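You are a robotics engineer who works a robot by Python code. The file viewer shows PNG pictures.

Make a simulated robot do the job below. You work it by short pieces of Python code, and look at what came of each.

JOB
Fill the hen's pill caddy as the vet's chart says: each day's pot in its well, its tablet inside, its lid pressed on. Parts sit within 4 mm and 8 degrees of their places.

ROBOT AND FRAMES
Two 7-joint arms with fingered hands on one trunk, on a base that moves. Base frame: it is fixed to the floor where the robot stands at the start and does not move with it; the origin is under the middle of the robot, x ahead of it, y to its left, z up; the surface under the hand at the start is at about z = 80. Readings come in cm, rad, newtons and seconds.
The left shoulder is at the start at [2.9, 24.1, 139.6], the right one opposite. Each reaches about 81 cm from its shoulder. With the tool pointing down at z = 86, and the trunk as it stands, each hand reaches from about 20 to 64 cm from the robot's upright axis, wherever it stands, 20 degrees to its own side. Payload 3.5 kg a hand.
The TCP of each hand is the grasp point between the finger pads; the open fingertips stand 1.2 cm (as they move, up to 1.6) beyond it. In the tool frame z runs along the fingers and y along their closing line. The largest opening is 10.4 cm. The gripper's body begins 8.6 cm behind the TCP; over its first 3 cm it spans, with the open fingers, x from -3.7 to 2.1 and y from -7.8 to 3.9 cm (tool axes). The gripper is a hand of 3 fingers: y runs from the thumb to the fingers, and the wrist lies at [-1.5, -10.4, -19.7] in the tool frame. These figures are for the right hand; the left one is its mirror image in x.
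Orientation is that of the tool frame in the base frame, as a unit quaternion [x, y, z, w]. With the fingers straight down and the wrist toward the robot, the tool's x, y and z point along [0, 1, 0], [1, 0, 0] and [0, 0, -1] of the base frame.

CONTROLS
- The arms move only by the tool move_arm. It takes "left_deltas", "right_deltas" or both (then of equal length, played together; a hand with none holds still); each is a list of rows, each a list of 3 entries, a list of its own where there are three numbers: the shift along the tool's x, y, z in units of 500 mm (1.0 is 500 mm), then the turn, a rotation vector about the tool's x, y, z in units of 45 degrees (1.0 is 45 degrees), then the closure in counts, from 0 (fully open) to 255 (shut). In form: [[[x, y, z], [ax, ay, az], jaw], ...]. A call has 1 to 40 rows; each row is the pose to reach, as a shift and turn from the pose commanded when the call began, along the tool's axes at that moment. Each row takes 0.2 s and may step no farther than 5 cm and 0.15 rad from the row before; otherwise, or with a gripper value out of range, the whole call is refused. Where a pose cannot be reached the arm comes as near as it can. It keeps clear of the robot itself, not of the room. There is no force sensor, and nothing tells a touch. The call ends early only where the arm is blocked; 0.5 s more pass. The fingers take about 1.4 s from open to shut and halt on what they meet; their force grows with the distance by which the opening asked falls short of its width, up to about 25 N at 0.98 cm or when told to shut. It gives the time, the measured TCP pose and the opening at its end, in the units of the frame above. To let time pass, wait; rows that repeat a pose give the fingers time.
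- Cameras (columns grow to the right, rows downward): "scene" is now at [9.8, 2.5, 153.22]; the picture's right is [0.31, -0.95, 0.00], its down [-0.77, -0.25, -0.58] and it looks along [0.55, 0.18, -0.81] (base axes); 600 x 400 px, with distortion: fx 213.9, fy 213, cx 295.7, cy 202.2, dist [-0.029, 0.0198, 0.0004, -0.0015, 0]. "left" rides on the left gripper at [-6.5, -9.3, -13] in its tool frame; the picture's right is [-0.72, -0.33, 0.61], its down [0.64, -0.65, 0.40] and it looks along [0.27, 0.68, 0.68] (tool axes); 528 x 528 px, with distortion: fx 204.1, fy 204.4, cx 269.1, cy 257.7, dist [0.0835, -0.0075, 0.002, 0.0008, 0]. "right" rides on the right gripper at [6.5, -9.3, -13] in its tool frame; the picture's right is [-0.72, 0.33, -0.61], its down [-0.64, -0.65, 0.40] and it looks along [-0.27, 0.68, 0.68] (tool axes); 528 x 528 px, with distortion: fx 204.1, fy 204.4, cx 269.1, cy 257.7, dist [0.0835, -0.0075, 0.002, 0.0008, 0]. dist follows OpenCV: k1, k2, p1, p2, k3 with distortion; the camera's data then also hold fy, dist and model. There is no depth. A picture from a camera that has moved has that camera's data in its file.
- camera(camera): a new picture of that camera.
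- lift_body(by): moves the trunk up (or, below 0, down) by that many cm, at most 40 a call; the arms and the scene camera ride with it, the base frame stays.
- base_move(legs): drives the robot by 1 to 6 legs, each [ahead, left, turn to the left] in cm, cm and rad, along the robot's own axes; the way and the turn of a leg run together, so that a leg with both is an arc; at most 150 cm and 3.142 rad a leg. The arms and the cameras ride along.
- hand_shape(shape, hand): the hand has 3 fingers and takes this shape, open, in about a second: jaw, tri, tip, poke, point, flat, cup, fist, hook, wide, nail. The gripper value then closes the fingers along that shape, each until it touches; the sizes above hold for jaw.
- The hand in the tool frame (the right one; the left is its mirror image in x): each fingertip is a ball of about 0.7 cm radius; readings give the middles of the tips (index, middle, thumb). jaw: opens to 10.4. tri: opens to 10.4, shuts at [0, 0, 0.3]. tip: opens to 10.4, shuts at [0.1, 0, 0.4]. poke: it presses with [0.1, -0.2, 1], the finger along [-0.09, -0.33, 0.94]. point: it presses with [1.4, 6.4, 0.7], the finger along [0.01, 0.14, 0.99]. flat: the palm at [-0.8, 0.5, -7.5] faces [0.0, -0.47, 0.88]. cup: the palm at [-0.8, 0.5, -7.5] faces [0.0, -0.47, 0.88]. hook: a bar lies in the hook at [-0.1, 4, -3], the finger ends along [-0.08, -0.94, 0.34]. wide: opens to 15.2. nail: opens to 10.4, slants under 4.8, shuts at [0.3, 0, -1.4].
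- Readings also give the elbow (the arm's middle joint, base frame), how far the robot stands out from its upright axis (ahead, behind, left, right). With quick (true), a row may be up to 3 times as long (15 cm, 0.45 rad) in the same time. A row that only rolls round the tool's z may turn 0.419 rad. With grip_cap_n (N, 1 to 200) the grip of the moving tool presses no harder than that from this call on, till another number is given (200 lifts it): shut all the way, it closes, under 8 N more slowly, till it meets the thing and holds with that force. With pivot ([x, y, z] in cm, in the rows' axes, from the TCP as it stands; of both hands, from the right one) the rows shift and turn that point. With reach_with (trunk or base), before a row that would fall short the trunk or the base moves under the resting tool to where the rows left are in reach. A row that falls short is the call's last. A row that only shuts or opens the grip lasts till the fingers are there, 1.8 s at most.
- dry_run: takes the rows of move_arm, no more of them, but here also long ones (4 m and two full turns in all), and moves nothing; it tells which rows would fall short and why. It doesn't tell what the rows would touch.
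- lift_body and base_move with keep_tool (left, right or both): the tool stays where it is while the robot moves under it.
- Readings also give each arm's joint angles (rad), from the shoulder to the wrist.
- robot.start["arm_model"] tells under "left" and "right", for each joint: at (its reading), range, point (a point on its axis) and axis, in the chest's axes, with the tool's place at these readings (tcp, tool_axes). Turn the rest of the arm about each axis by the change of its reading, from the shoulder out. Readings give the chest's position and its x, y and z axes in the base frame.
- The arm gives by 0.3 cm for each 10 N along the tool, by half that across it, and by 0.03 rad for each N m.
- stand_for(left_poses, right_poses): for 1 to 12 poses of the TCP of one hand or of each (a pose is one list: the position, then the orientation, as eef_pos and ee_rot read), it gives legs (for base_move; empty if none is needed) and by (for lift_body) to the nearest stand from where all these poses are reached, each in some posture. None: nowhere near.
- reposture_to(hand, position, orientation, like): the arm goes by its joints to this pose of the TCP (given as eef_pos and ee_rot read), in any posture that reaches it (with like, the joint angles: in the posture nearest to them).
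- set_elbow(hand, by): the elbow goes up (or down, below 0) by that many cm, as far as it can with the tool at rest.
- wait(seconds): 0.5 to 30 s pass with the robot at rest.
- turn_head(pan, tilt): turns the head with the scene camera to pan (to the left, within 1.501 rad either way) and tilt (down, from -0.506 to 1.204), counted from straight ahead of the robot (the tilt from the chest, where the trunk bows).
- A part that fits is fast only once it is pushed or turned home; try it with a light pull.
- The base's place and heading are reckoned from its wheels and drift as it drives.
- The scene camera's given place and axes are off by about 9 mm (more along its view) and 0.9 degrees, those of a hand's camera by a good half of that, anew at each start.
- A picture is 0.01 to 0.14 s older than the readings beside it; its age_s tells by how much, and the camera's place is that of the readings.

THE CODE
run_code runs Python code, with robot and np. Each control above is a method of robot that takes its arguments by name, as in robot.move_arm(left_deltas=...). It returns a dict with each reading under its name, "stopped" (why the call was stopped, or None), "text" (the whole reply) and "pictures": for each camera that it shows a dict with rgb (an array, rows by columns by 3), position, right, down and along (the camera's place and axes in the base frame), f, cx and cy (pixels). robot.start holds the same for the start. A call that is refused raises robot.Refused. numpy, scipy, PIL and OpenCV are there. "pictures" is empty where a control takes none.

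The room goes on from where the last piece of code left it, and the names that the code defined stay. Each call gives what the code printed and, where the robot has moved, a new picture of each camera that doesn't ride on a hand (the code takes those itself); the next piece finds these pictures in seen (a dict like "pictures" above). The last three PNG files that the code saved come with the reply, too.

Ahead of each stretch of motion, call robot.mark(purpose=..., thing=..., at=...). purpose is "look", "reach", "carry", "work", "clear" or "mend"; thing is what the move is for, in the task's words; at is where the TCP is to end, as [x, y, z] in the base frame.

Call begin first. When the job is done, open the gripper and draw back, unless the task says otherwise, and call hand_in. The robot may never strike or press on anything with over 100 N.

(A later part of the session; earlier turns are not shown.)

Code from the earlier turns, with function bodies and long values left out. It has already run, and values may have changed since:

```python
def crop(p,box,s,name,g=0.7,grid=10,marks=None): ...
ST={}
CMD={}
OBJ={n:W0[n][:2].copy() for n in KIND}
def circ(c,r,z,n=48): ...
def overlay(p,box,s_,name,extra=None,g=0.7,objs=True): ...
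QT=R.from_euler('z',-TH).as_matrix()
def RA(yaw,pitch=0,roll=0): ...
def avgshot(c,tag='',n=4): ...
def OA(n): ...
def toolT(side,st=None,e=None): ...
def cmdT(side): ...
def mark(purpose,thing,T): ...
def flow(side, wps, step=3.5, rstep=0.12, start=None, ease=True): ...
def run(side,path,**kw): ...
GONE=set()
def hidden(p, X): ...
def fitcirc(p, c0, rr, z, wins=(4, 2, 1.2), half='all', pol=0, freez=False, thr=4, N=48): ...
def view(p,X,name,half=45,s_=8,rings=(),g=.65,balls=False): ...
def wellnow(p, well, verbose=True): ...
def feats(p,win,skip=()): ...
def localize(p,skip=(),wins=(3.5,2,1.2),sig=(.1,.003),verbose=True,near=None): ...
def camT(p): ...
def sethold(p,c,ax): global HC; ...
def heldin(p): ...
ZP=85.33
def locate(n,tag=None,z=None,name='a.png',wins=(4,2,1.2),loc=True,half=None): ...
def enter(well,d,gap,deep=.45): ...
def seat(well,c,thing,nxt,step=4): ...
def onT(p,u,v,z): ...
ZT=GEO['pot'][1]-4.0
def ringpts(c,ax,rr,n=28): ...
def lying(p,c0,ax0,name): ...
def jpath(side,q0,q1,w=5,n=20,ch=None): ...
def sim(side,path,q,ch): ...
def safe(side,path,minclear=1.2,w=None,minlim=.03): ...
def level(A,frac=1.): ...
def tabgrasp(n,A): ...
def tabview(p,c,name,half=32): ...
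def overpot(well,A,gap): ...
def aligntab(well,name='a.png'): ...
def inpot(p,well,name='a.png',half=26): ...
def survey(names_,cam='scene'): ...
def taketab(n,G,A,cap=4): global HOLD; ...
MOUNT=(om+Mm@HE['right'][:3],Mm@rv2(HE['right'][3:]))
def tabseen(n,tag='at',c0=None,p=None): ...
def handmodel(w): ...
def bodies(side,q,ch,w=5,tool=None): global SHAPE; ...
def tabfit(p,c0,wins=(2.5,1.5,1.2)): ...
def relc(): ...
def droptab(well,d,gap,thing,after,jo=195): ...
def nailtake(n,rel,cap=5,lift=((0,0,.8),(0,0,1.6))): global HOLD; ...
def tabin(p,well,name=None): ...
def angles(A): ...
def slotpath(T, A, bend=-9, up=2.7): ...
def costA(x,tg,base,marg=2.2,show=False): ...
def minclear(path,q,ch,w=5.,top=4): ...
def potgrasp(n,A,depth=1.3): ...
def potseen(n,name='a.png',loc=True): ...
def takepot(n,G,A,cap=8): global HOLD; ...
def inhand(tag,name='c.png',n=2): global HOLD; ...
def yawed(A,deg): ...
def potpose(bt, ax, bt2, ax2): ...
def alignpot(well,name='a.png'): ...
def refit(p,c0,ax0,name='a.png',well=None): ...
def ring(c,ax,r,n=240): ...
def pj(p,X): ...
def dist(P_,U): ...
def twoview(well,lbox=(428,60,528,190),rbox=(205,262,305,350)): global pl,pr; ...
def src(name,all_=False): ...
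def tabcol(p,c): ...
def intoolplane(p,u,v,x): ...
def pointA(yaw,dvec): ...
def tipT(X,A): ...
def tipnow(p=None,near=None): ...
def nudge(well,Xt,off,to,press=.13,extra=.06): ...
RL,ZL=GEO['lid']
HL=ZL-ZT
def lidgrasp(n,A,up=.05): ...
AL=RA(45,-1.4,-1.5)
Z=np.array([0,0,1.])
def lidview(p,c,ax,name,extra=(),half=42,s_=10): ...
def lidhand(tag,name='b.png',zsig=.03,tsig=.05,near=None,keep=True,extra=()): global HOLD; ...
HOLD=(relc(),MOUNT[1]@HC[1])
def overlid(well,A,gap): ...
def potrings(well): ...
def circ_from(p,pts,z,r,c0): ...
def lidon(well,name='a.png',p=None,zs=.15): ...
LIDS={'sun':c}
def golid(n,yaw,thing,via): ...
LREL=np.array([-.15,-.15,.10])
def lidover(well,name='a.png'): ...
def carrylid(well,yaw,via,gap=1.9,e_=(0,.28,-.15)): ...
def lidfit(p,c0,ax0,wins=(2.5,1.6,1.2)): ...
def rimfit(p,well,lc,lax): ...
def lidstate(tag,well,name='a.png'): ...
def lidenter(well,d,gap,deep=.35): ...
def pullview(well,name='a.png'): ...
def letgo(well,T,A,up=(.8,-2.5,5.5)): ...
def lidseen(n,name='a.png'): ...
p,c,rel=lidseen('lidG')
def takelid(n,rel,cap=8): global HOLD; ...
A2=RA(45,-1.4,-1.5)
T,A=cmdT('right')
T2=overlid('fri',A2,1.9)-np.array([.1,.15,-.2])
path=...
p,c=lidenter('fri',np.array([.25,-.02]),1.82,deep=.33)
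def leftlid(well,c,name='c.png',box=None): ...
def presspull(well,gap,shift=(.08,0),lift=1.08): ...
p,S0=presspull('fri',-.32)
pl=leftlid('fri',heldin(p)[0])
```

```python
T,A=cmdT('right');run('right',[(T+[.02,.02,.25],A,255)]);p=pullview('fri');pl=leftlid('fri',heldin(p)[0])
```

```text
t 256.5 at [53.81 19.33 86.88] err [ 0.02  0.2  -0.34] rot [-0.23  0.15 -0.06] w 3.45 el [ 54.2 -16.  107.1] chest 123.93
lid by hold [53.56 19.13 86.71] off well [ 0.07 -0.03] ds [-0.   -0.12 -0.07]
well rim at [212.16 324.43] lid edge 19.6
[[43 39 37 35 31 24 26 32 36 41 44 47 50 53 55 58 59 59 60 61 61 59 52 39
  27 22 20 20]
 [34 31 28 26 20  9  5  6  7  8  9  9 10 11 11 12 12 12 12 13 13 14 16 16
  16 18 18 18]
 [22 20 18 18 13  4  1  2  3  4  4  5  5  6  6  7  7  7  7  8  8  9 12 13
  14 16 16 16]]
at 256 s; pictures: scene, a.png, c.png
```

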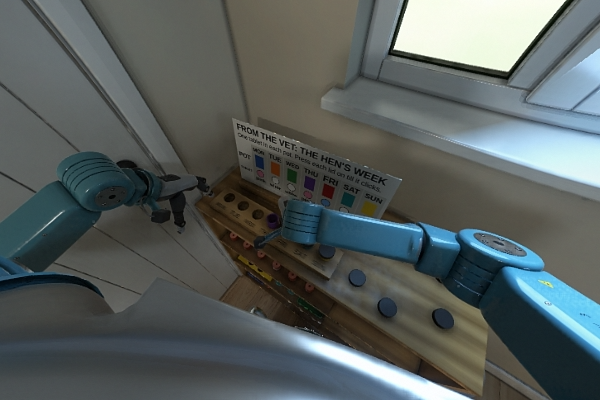

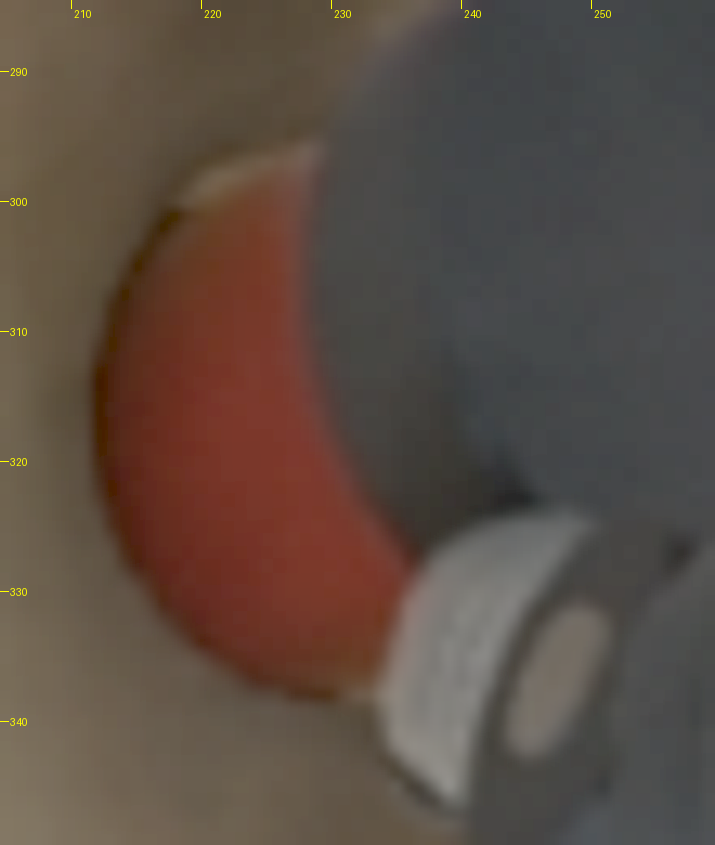

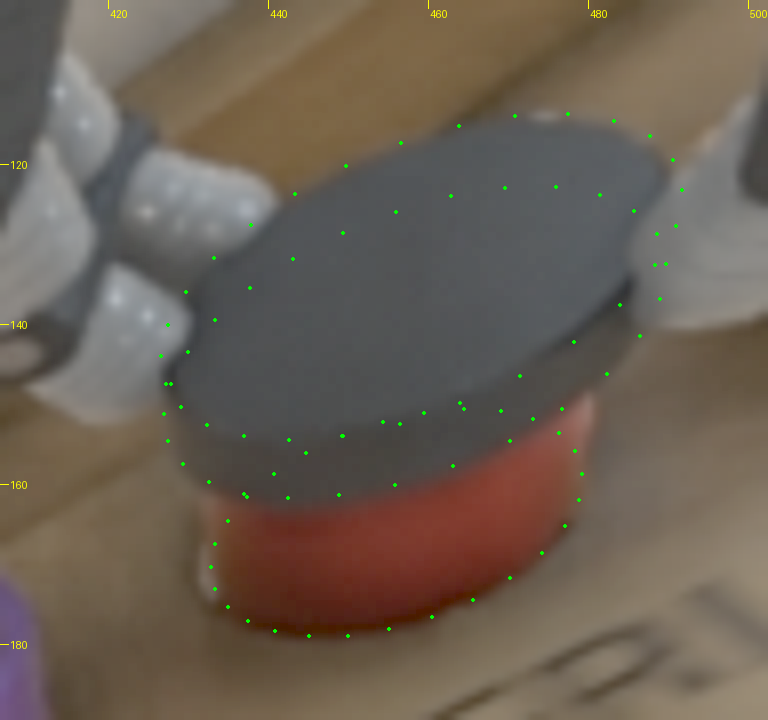

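```python
def setback(well,lift,dxy=(0,0)):
    T,A=cmdT('right');mark('carry','%s pot back onto the floor of its well'%well.upper(),T+[0,0,-lift]);e0=(toolT('right')[0]-T)[2]
    run('right',[(T+[0,0,-.12],A,255),(T+[0,0,-.32],A,255),(T+[0,0,-.52],A,255)]);e1=(toolT('right')[0]-cmdT('right')[0])[2]
    assert e1<-.02,('caught?',e0,e1)
    T1=T+[dxy[0],dxy[1],-lift-.1];run('right',[(T1+[0,0,.3],A,255),(T1,A,255)]);return T1,A
T,A=setback('fri',1.12,(-.08,0));p=letgo('fri',T,A);pl=leftlid('fri',LIDS['fri'])
```

```text
t 257.3 at [53.92 19.37 86.51] err [ 0.13  0.23 -0.19] rot [-0.18 -0.   -0.06] w 3.45 el [ 54.3 -15.8 107.7] chest 124.09
t 258.2 at [53.72 19.32 85.7 ] err [ 0.01  0.19 -0.3 ] rot [-0.23  0.15 -0.06] w 3.47 el [ 54.2 -16.1 107. ] chest 124.08
6 rows; [('tip-foot', (4.3, 0)), ('middle-foot', (4.7, 0)), ('middle-chart', (4.9, 0)), ('index-foot', (5.5, 0))] lim 0.38 (2, 0) ikerr 0.0 self 4.6 q [ 1.17  0.07 -1.55  1.82  0.45 -1.45  1.19] el [ 56.4 -18.3 109.3]
t 261.0 at [54.58 16.88 91.21] err [ 0.07  0.24 -0.29] rot [-0.23  0.15 -0.06] w 5.9 el [ 56.5 -18.2 109.1] chest 123.85
fri lid [53.5  19.25 85.5 ] off pot [0.   0.13] off well [0.01 0.09] tilt [1.03 0.83] {1: (24, 0.1), 2: (9, 0.11), 5: (9, -0.0)}
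at 261 s; pictures: scene, a.png, c.png
```

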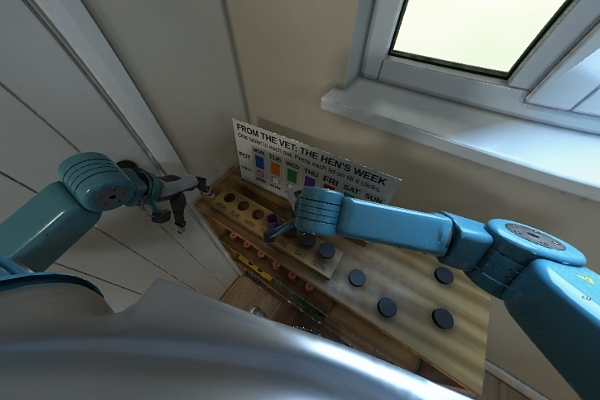

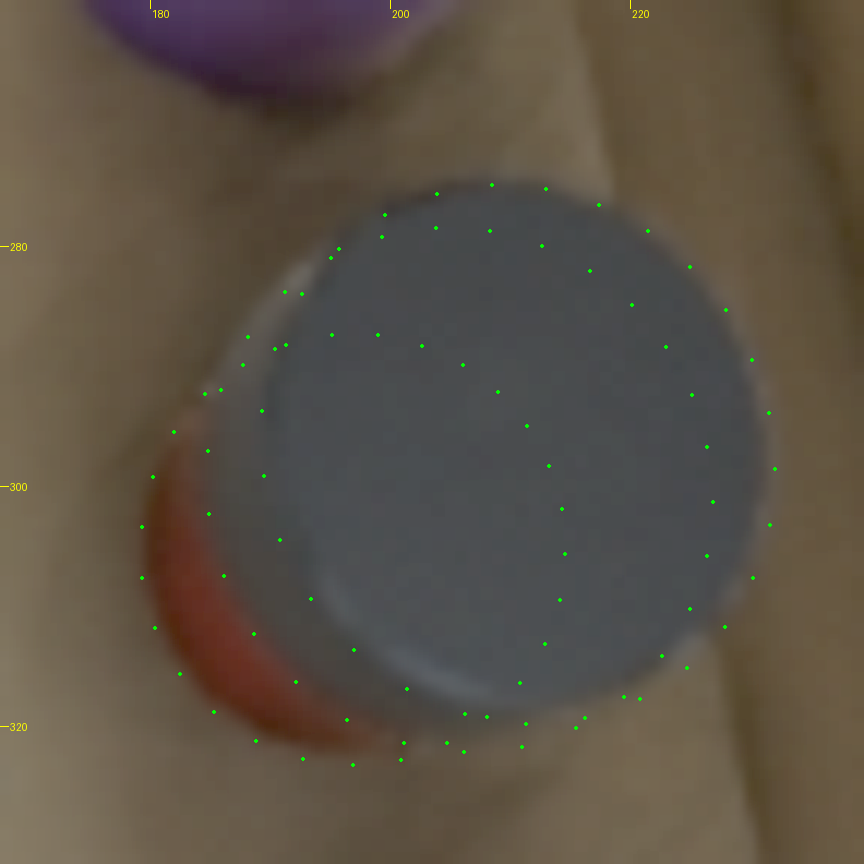

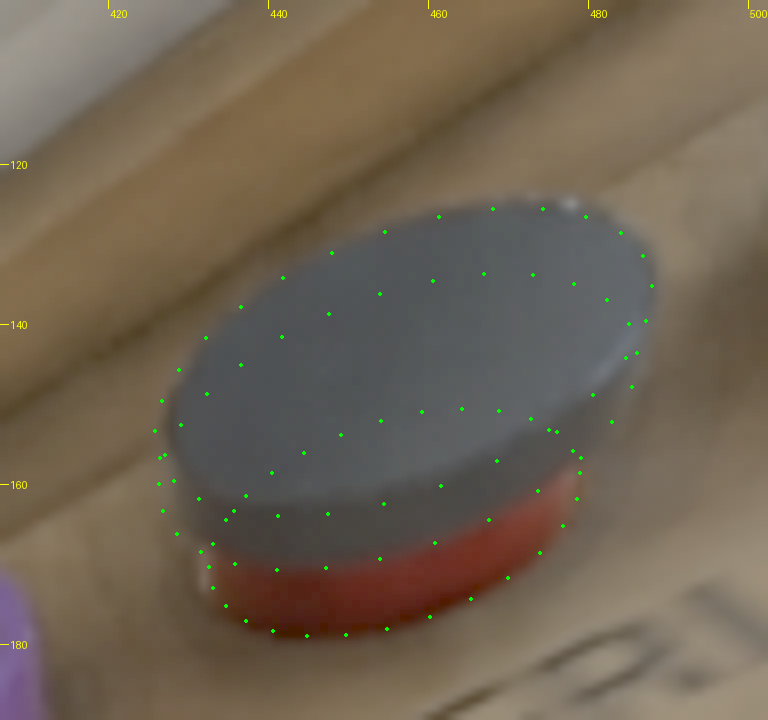

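```python
p,c,rel=golid('lidE',45,'lid for the THU pot',[(55,5,90.3),(59,-9,88.3)])
assert np.abs(rel[:2]-LREL[:2]).max()<.5
pc=takelid('lidE',rel)
A2=RA(48,-1.4,-1.5);T,A=cmdT('right');T2=overlid('thu',A2,1.9)-np.array([.1,.25,-.2]);mark('carry','lid onto the THU pot',T2-[0,0,2.7])
path=flow('right',[(T+[-.2,0.1,1.5],A,255),((62.5,-14,85.8),A,255),((56.5,-2,89),A2,255),((54,12,89.6),A2,255),(T2+[0,-1.8,.6],A2,255),(T2,A2,255)],step=3.8);safe('right',path,w=3.7);run('right',path)
d,gap,c,p=lidover('thu');pl=leftlid('thu',c,box=(355,125,435,215))
```

```text
12 rows; [('middle-chart', (3.2, 5)), ('tip-chart', (4.2, 5)), ('index-chart', (4.2, 5)), ('tip-foot', (5.4, 5))] lim 0.17 (4, 6) ikerr 0.0 self 7.0 q [ 1.1   1.28 -1.7   2.03  0.54 -0.49  0.76] el [ 47.3 -51.  117.3]
t 263.8 at [ 66.23 -21.76  82.97] err [ 0.01  0.22 -0.03] rot [-0.23  0.15 -0.06] w 5.88 el [ 47.6 -50.8 117.4] chest 124.01
lidE seen [ 66.21 -21.87  81.19] {1: (17, -0.0), 2: (15, 0.01)} map [ 66.33 -21.87] in tool [ 0.   -0.14  1.64] ds [-0.07  0.04  0.03]
t 266.3 at [ 66.2  -21.68  81.41] err [ 0.03  0.19 -0.04] rot [-0.28  0.05 -0.06] w 3.75 el [ 47.3 -50.4 115.9] chest 124.01
[[0.61, 2.41, 0.39], [-1.07, 2.51, 0.22], [-0.04, -2.75, 0.23]]
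closed [ 66.28 -21.89  81.19] {1: (12, -0.3), 2: (12, -0.18)} in tool [-0.2  -0.13  0.26] ds [-0.03  0.07  0.05]
15 rows; [('middle-chart', (3.7, 5)), ('index-chart', (4.5, 4)), ('tip-chart', (5.1, 5)), ('tip-foot', (5.7, 5))] lim 0.19 (4, 5) ikerr 0.0 self 2.0 q [ 1.12 -0.2  -1.55  1.41  0.41 -1.3   1.09] el [ 52.3 -11.1 108.6]
t 269.7 at [53.28 25.32 88.45] err [ 0.04  0.24 -0.26] rot [-0.54  0.14 -0.17] w 0.01 el [ 52.7 -10.4 109. ] chest 123.7
lid [53.33 24.84 88.16] {1: (1, 0.07), 2: (9, 0.14)} shift [-0.05 -0.1  -0.  ] in tool [-0.25 -0.23  0.26] by fingers [-0.22  0.33  0.83] tilt [-0.05  0.48] | pot [53.4  25.13] 8 [0.01 0.05] map [53.41 25.09] ds [ 0.06 -0.16 -0.02]
corr [0.07 0.29] gap 1.8
at 270 s; pictures: scene, b.png, a.png, c.png
```

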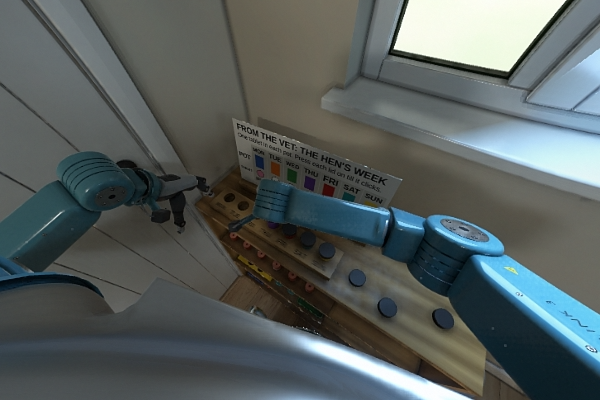

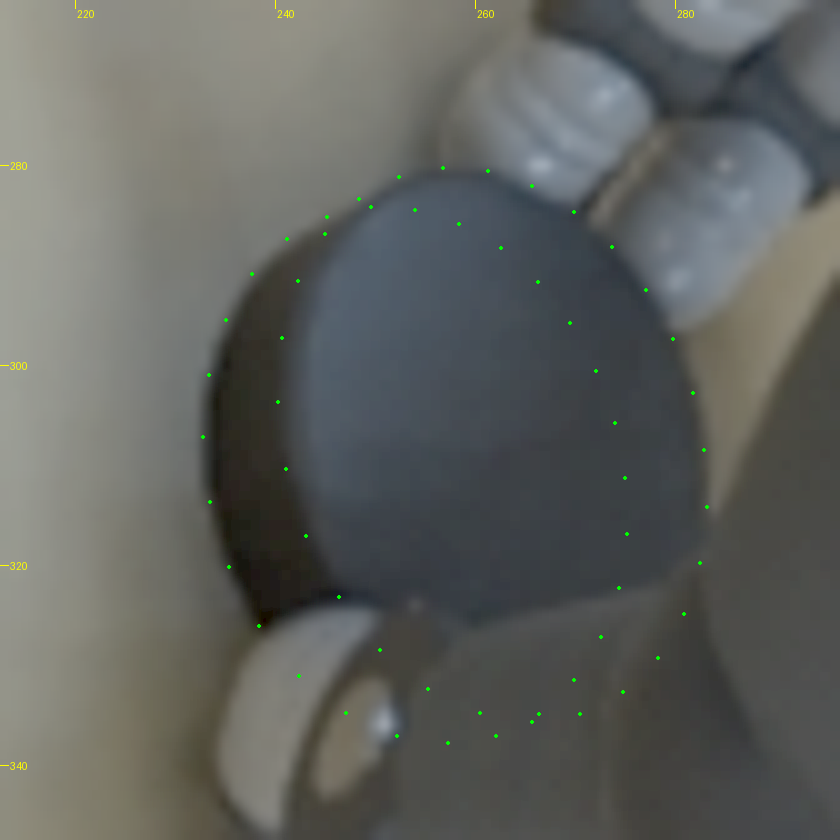

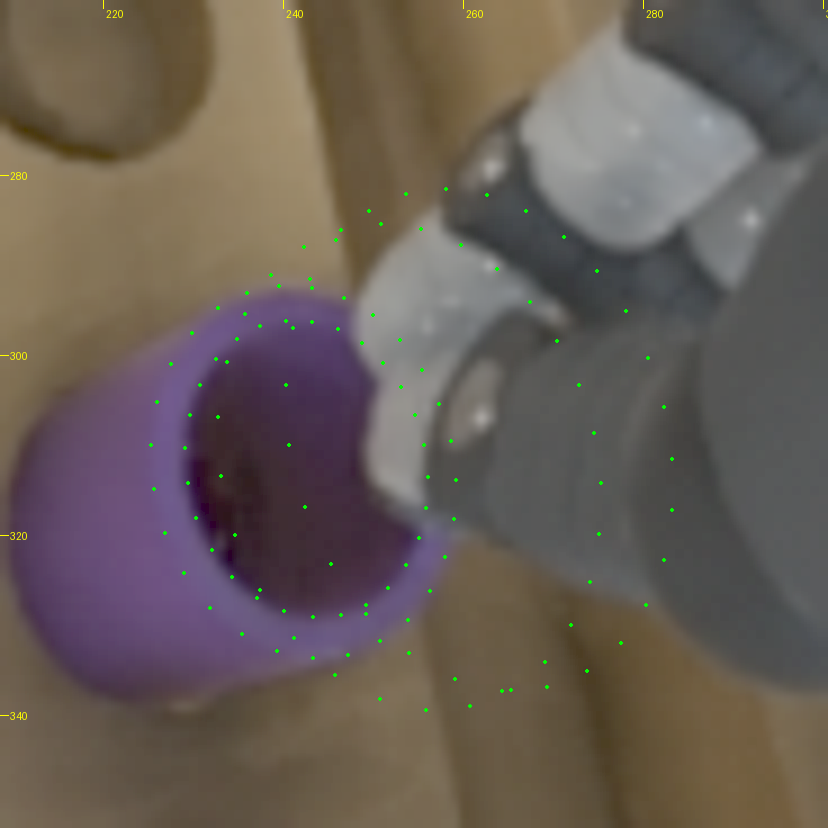

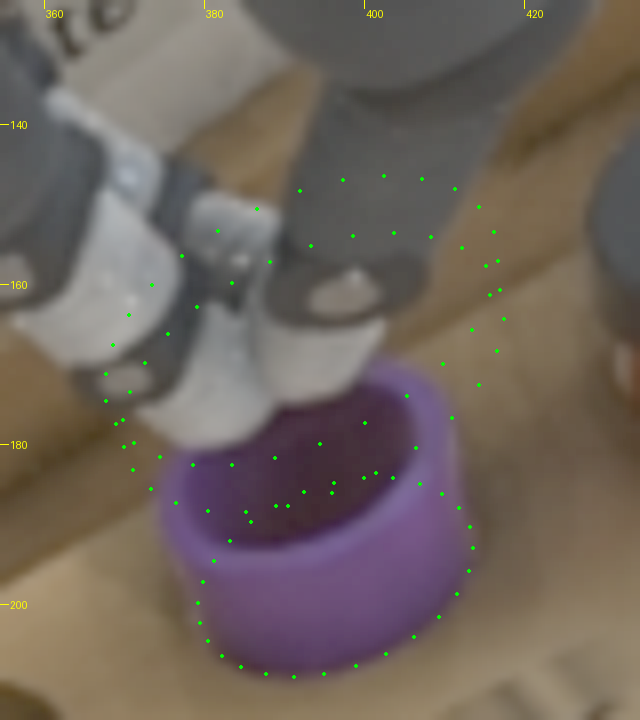

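```python
ps=avgshot('scene','lid slipped',5);GONE.discard('lidE');overlay(ps,(330,230,490,350),6,'a.png',g=.55,objs=False,extra=np.concatenate([circ(OA(n),RL,ZL,16) for n in('lidA','lidB','lidC','lidE')])@QT)
for n in('lidA','lidB','lidC','lidE'): print(n,fitcirc(ps,OA(n),RL,ZL,wins=(4,2,1.2)),OA(n))
```

```text
lidA (array([53.03, -2.63, 81.19]), 45, 0.12) [53.09 -2.72]
lidB (array([ 50.48, -11.82,  81.19]), 45, 0.19) [ 50.52 -11.9 ]
lidC (array([ 55.37, -23.81,  81.19]), 44, 0.16) [ 55.47 -23.82]
lidE None [ 66.21 -21.87]
at 270 s; pictures: a.png
```

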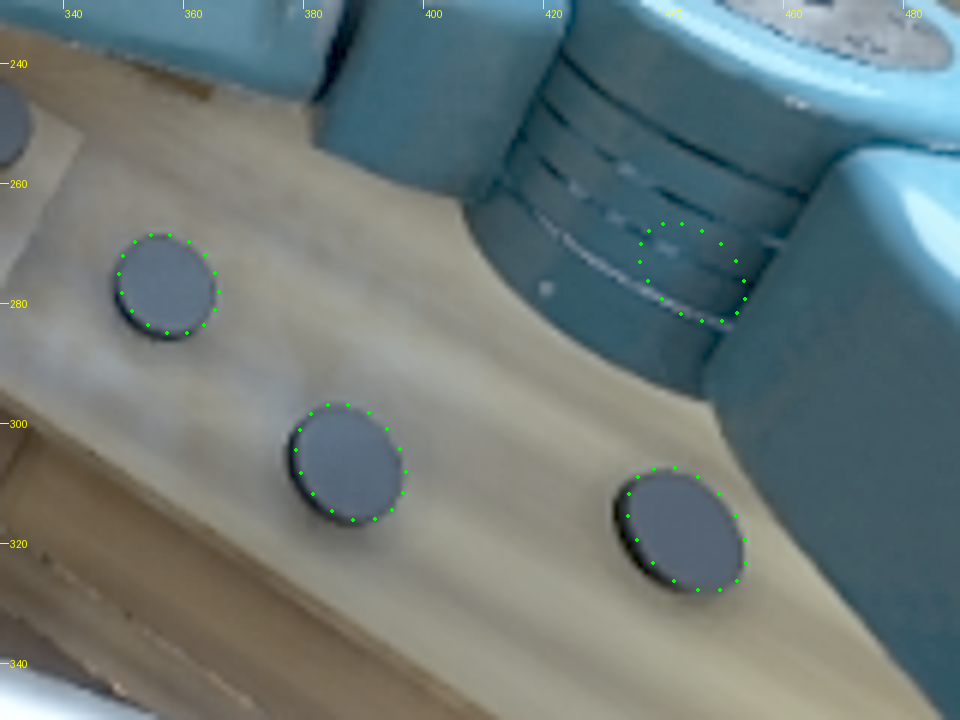

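```python
mark('mend','the lid that slipped',lidgrasp('lidE',AL))
path=flow('right',[((53.6,20,90.5),A2,160),((55,5,90.5),AL,108),((58,-7,89.5),AL,108)],step=4.4);safe('right',path);run('right',path)
ps=avgshot('scene','lid slipped 2',5);crop(ps,(330,200,510,350),5,'a.png',g=.55)
p=avgshot('right','lid slipped 2',2);crop(p,(0,100,528,528),2,'b.png',g=.55,grid=50)
```

```text
9 rows; [('middle-chart', (3.5, 7)), ('tip-chart', (4.4, 7)), ('index-chart', (4.4, 8)), ('palm-chart', (6.1, 7))] lim 0.13 (4, 8) ikerr 0.0 self 3.2 q [ 1.1   0.92 -1.58  2.38  0.39 -1.18  1.1 ] el [ 53.7 -43.1 112.3]
t 272.0 at [58.   -6.8  89.32] err [-0.    0.2  -0.18] rot [-0.13 -0.15  0.19] w 5.82 el [ 53.8 -43.1 112.4] chest 123.7
at 272 s; pictures: scene, a.png, b.png
```

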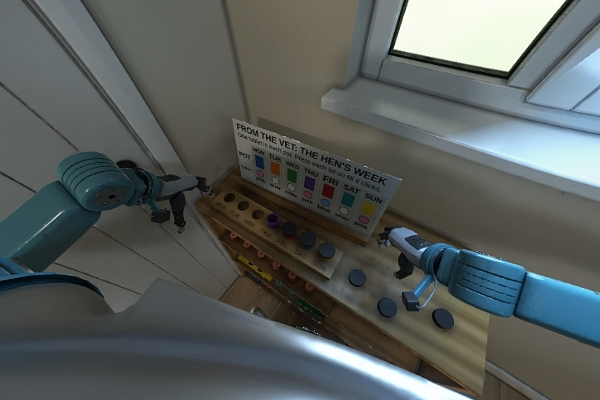

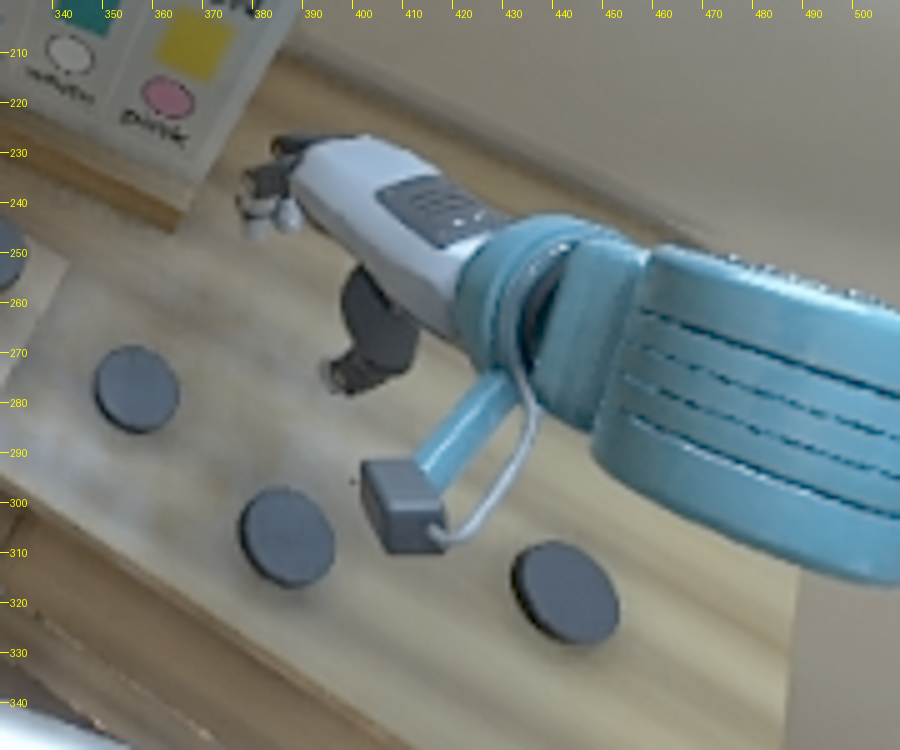

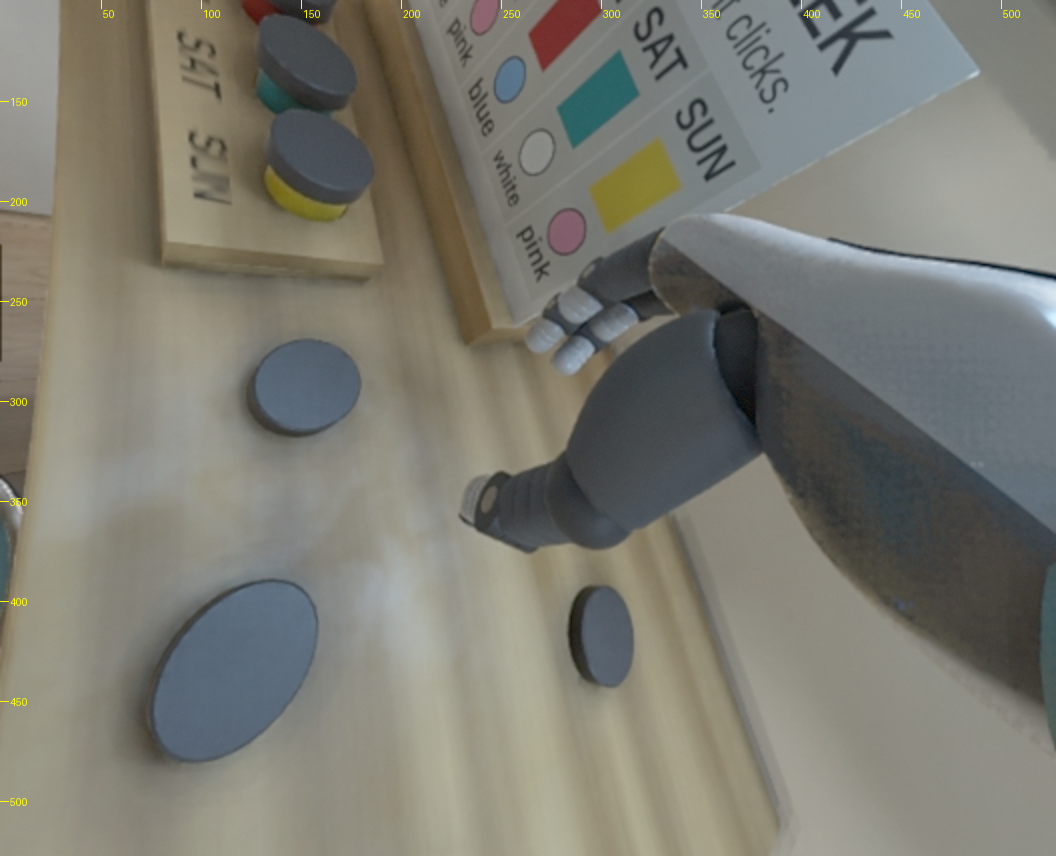

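```python
localize(p,skip=['lidE'],verbose=False);X=onT(p,301.5,417.5,ZL);print(X)
c,ax,info=lidfit(p,X,Z,wins=(4,2,1.2));print(c,info);OBJ['lidE']=(QT.T@c)[:2]
view(p,c,'b.png',half=35,s_=10,rings=[(c,RL,ZL),(c,RL,ZT)],g=.5)
p,c,rel=golid('lidE',45,'lid for the THU pot',[])
```

```text
[ 66.92 -18.65  81.19]
[ 67.31 -18.7   81.19] {1: (24, -0.25), 2: (20, -0.2)}
6 rows; [('index-chart', (4.7, 0)), ('middle-chart', (5.2, 0)), ('tip-chart', (5.8, 0)), ('middle-wall', (7.1, 5))] lim 0.13 (4, 0) ikerr 0.0 self 7.8 q [ 1.09  1.19 -1.64  2.02  0.54 -0.57  0.79] el [ 49.2 -49.3 115.7]
t 273.7 at [ 67.29 -18.65  82.85] err [ 0.1   0.16 -0.15] rot [-0.28 -0.21  0.19] w 5.83 el [ 49.3 -49.2 115.5] chest 123.91
no features
Traceback (most recent call last):
  File "code155", line 5, in <module>
    p,c,rel=golid('lidE',45,'lid for the THU pot',[])
            ~~~~~^^^^^^^^^^^^^^^^^^^^^^^^^^^^^^^^^^^^
  File "code131", line 6, in golid
    return lidseen(n)
  File "code146", line 7, in lidseen
    rel=MOUNT[0]+MOUNT[1]@(M.T@(c-o));print(n,'seen',c,info,'map',OA(n),'in tool',rel,'ds',p['ds'][:3]);OBJ[n]=(QT.T@c)[:2]
                                                                                           ~^^^^^^
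KeyError: 'ds'
at 274 s; pictures: scene, b.png
```

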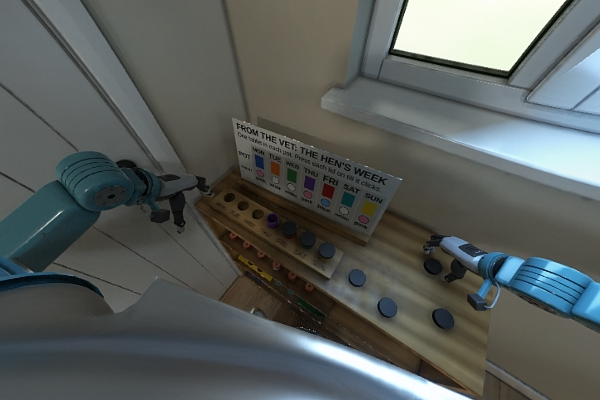

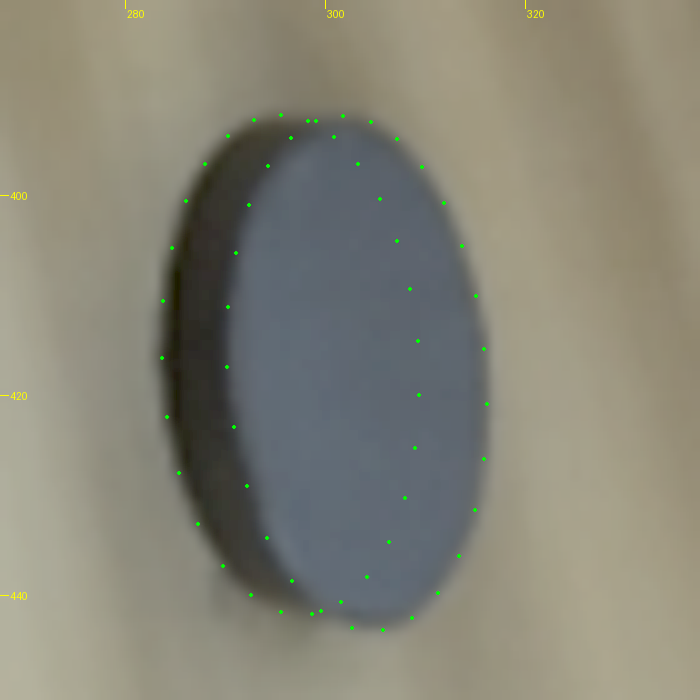

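```python
_loc=localize
def localize(p,*a,**k):
    _loc(p,*a,**k);p.setdefault('ds',np.zeros(6))
p,c,rel=lidseen('lidE');LREL=np.array([-.15,-.15,-.06])
pc=takelid('lidE',rel)
T,A=cmdT('right');mark('carry','lid onto the THU pot',np.r_[OA('p_thu'),85.8])
run('right',[(T+[0,0,.7],A,255),(T+[-.3,.1,2.0],A,255)]);print(ST['right_fingertips'])
p=avgshot('right','lidE lifted',3);localize(p,verbose=False);c0,ax0=heldin(p);lidview(p,c0,ax0,'a.png')
```

```text
no features
lidE seen [ 67.3  -18.82  81.19] {1: (17, -0.2), 2: (15, -0.1)} map [ 67.31 -18.7 ] in tool [-0.05 -0.14  1.72] ds [0. 0. 0.]
t 276.5 at [ 67.18 -18.56  81.22] err [-0.02  0.17 -0.  ] rot [-0.34 -0.05  0.3 ] w 3.41 el [ 49.4 -48.5 114.8] chest 123.68
[[0.56, 1.65, 0.42], [-1.1, 1.86, 0.48], [-0.06, -3.62, 0.33]]
no features
closed [ 67.53 -18.7   81.19] {1: (5, -0.41), 2: (4, -0.33)} in tool [-0.39  0.1   0.17] ds [0. 0. 0.]
t 277.3 at [ 66.99 -18.53  83.05] err [ 0.1   0.11 -0.17] rot [-0.34 -0.31  0.3 ] w 3.21 el [ 49.2 -49.2 115.2] chest 123.67
[[0.56, 1.65, 0.42], [-1.1, 1.86, 0.48], [-0.06, -3.47, 0.37]]
no features
at 277 s; pictures: scene, b.png, a.png
```

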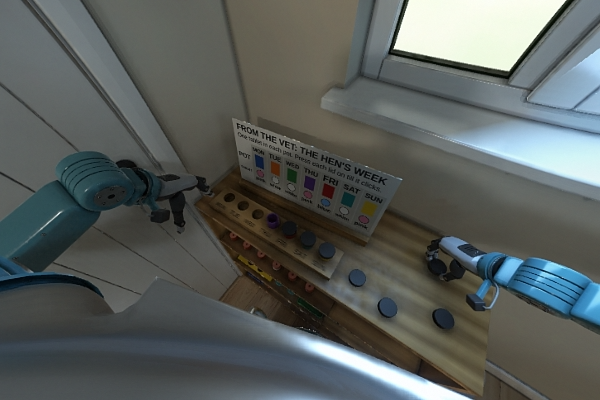

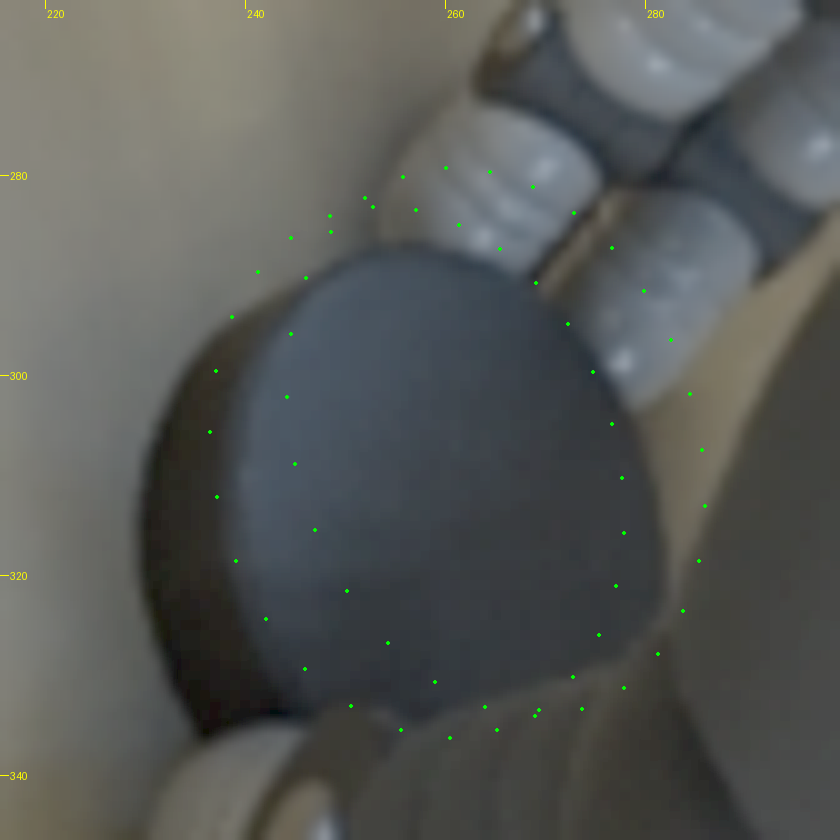

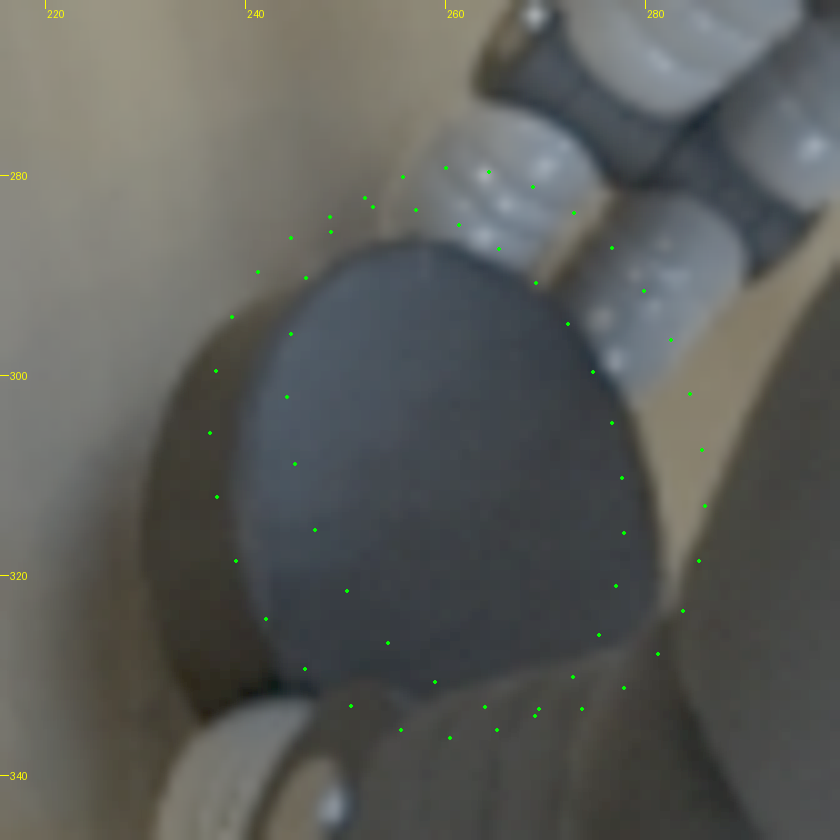

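```python
def lidguess(p):
    ft=np.array(p['st']['right_fingertips']);y=((ft[0,1]+ft[1,1])/2+.13+ft[2,1])/2-.03;o,M=camT(p)
    return o+M@(MOUNT[1].T@(np.array([-.15,y,.08])-MOUNT[0]))
c0=lidguess(pc);c0[2]=ZL;c,ax,info=lidfit(pc,c0,Z,wins=(4,2,1.2));sethold(pc,c,ax);print('closed',c,info,relc())
c0,ax0=heldin(p);c,ax,info=lidfit(p,c0,ax0);sethold(p,c,ax);HOLD=(relc(),MOUNT[1]@HC[1]);print(info,HOLD);lidview(p,c,ax,'b.png')
A2=RA(48,-1.4,-1.5);T,A=cmdT('right');T2=overlid('thu',A2,1.9)-np.array([.1,.25,-.2])
path=flow('right',[((63,-13,86),A,255),((56.8,-2,89),A2,255),((54.3,12,89.6),A2,255),(T2+[0,-1.8,.6],A2,255),(T2,A2,255)],step=3.6);safe('right',path,w=3.7);run('right',path)
d,gap,c,p=lidover('thu');pl=leftlid('thu',c,box=(355,125,435,215))
```

```text
closed [ 66.73 -19.28  81.19] {1: (11, -0.31), 2: (12, -0.15)} [-0.23 -0.87  0.14]
{1: (14, -0.09), 2: (13, -0.01)} (array([-0.25, -0.8 ,  0.15]), array([-0.03,  0.02, -1.  ]))
15 rows; [('middle-chart', (3.5, 4)), ('index-chart', (4.0, 4)), ('tip-chart', (4.9, 5)), ('palm-chart', (5.5, 4))] lim 0.18 (2, 14) ikerr 0.0 self 1.9 q [ 1.13 -0.22 -1.54  1.38  0.43 -1.28  1.08] el [ 52.3 -10.7 108.6]
t 280.7 at [53.65 25.8  88.36] err [-0.01  0.19 -0.26] rot [-0.38 -0.06 -0.06] w 3.2 el [ 52.  -10.7 108.8] chest 123.8
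lid [53.4  24.89 88.03] {1: (11, -0.2), 2: (13, -0.08)} shift [-0.04 -0.02 -0.  ] in tool [-0.29 -0.82  0.15] by fingers [-0.32 -0.87  2.67] tilt [ 0.11 -0.07] | pot [53.41 25.09] 3 None map [53.41 25.09] ds [ 0.01 -0.05 -0.05]
corr [0.   0.21] gap 1.67
at 281 s; pictures: scene, b.png, a.png, c.png
```

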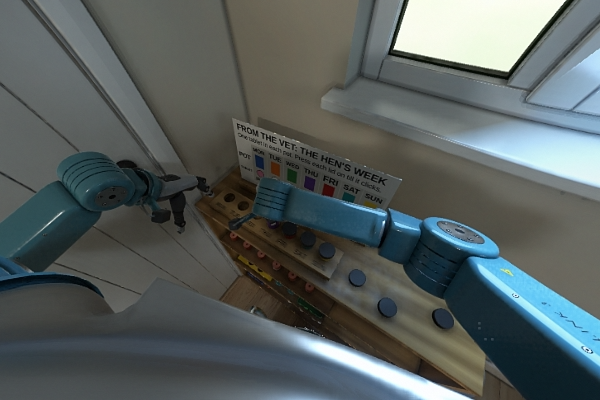

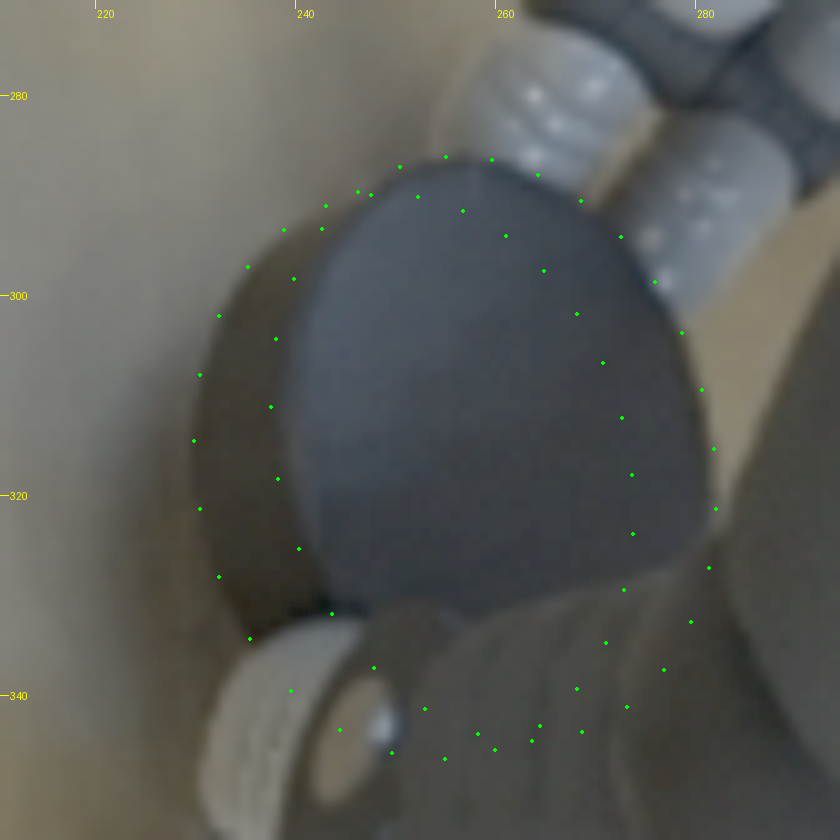

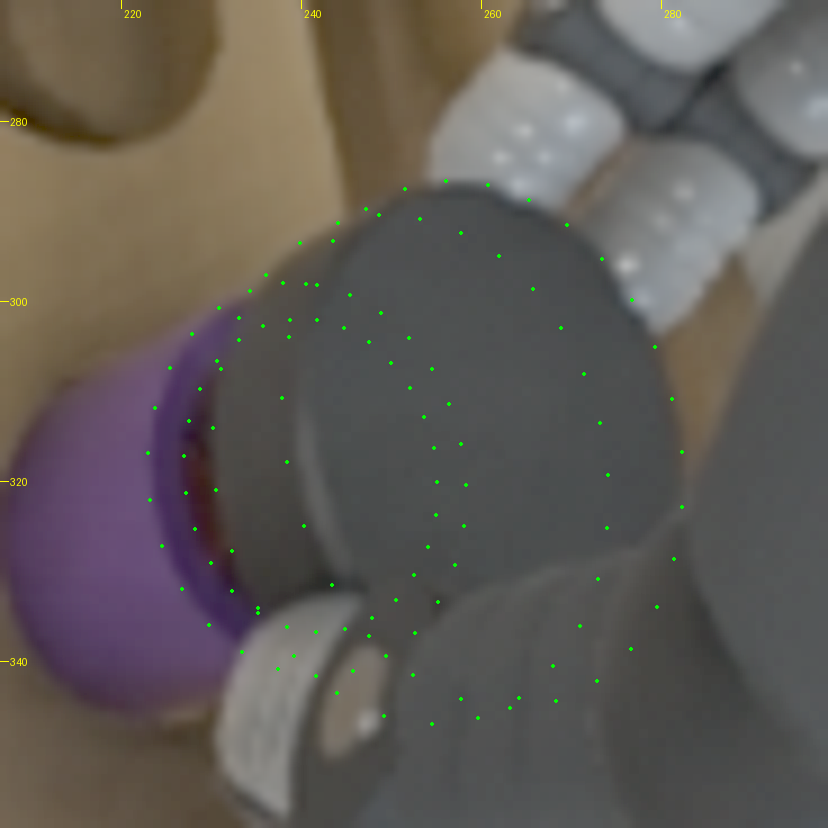

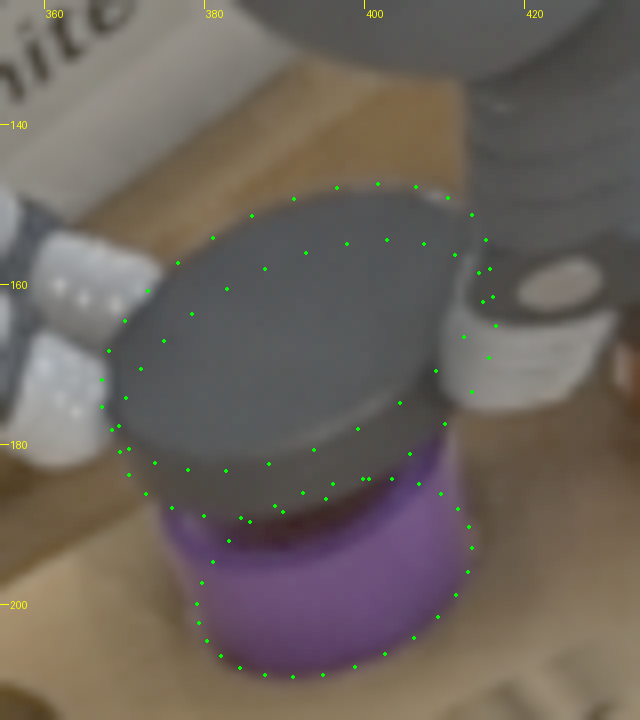

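```python
mark('work','press the lid onto the THU pot',cmdT('right')[0]+[0,.2,-2.5])
p,c=lidenter('thu',np.array([-.04,.19]),1.66,deep=.33)
```

```text
t 282.0 at [53.75 26.08 86.25] err [ 0.14  0.28 -0.38] rot [-0.13 -0.05 -0.16] w 3.2 el [ 51.5 -10.3 107.9] chest 123.8
lid at thu top by hold [53.41 25.06 86.19] shift [ 0.01  0.01 -0.  ] off [-0.   -0.02] gap -0.17 3.2 ds [ 0.07 -0.15 -0.01]
at 282 s; pictures: scene, a.png
```

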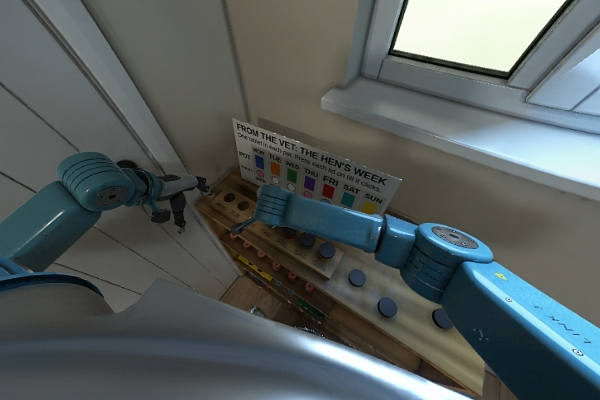

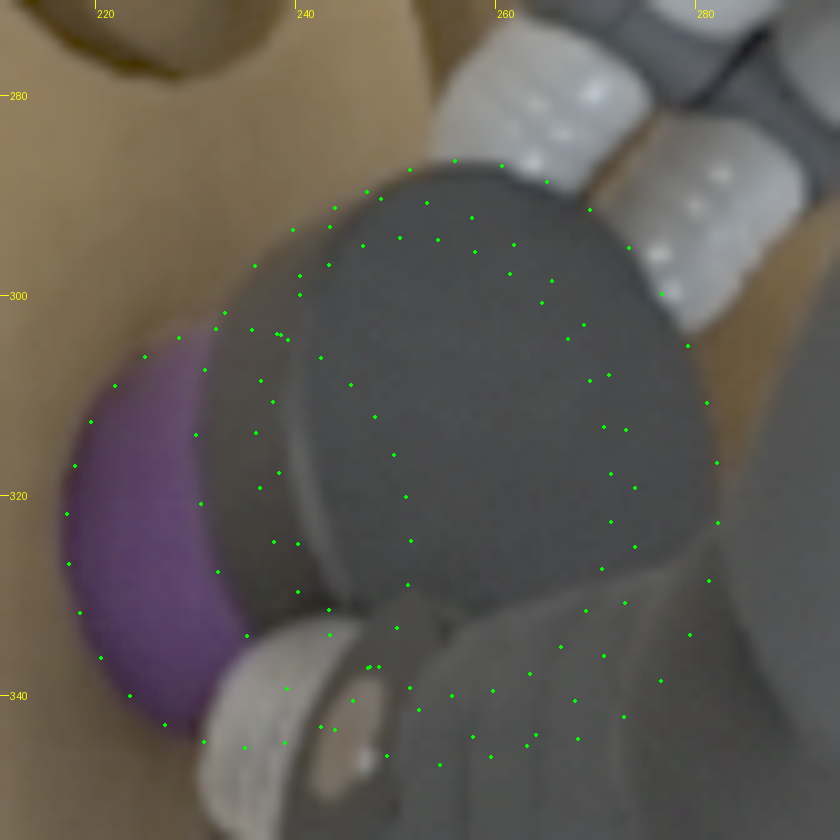

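```python
p,S0=presspull('thu',-.22,shift=(.1,.02),lift=1.28)
```

```text
t 283.4 at [53.67 26.15 85.49] err [0.06 0.35 0.4 ] rot [-0.07 -0.21  0.06] w 3.21 el [ 50.9  -9.9 107.8] chest 123.76
thu pressed top by hold [53.38 25.13 85.31] shift [-0.13  0.13  0.01] off [0.16 0.04] gap -1.05 3.21 ds [ 0.03 -0.26 -0.11]
t 284.5 at [53.66 26.06 86.94] err [-0.05  0.24 -0.28] rot [-0.23 -0.01 -0.05] w 3.09 el [ 51.6 -10.4 107.9] chest 123.75
lid by hold [53.44 25.02 86.81] off well [-0.01 -0.1 ] ds [ 0.09 -0.24 -0.11]
well rim at [213.11 330.91] lid edge 19.2
[[51 49 47 43 34 22 24 28 29 30 31 33 34 35 37 38 39 40 40 41 41 41 40 38
  33 24 20 19]
 [39 37 36 33 24 12 13 15 15 16 16 18 18 19 20 21 21 22 23 23 23 23 23 23
  21 17 17 17]
 [24 23 22 22 19 17 27 35 38 39 40 42 43 45 46 47 49 50 51 51 51 51 50 47
  39 26 19 16]]
at 285 s; pictures: scene, b.png, a.png
```

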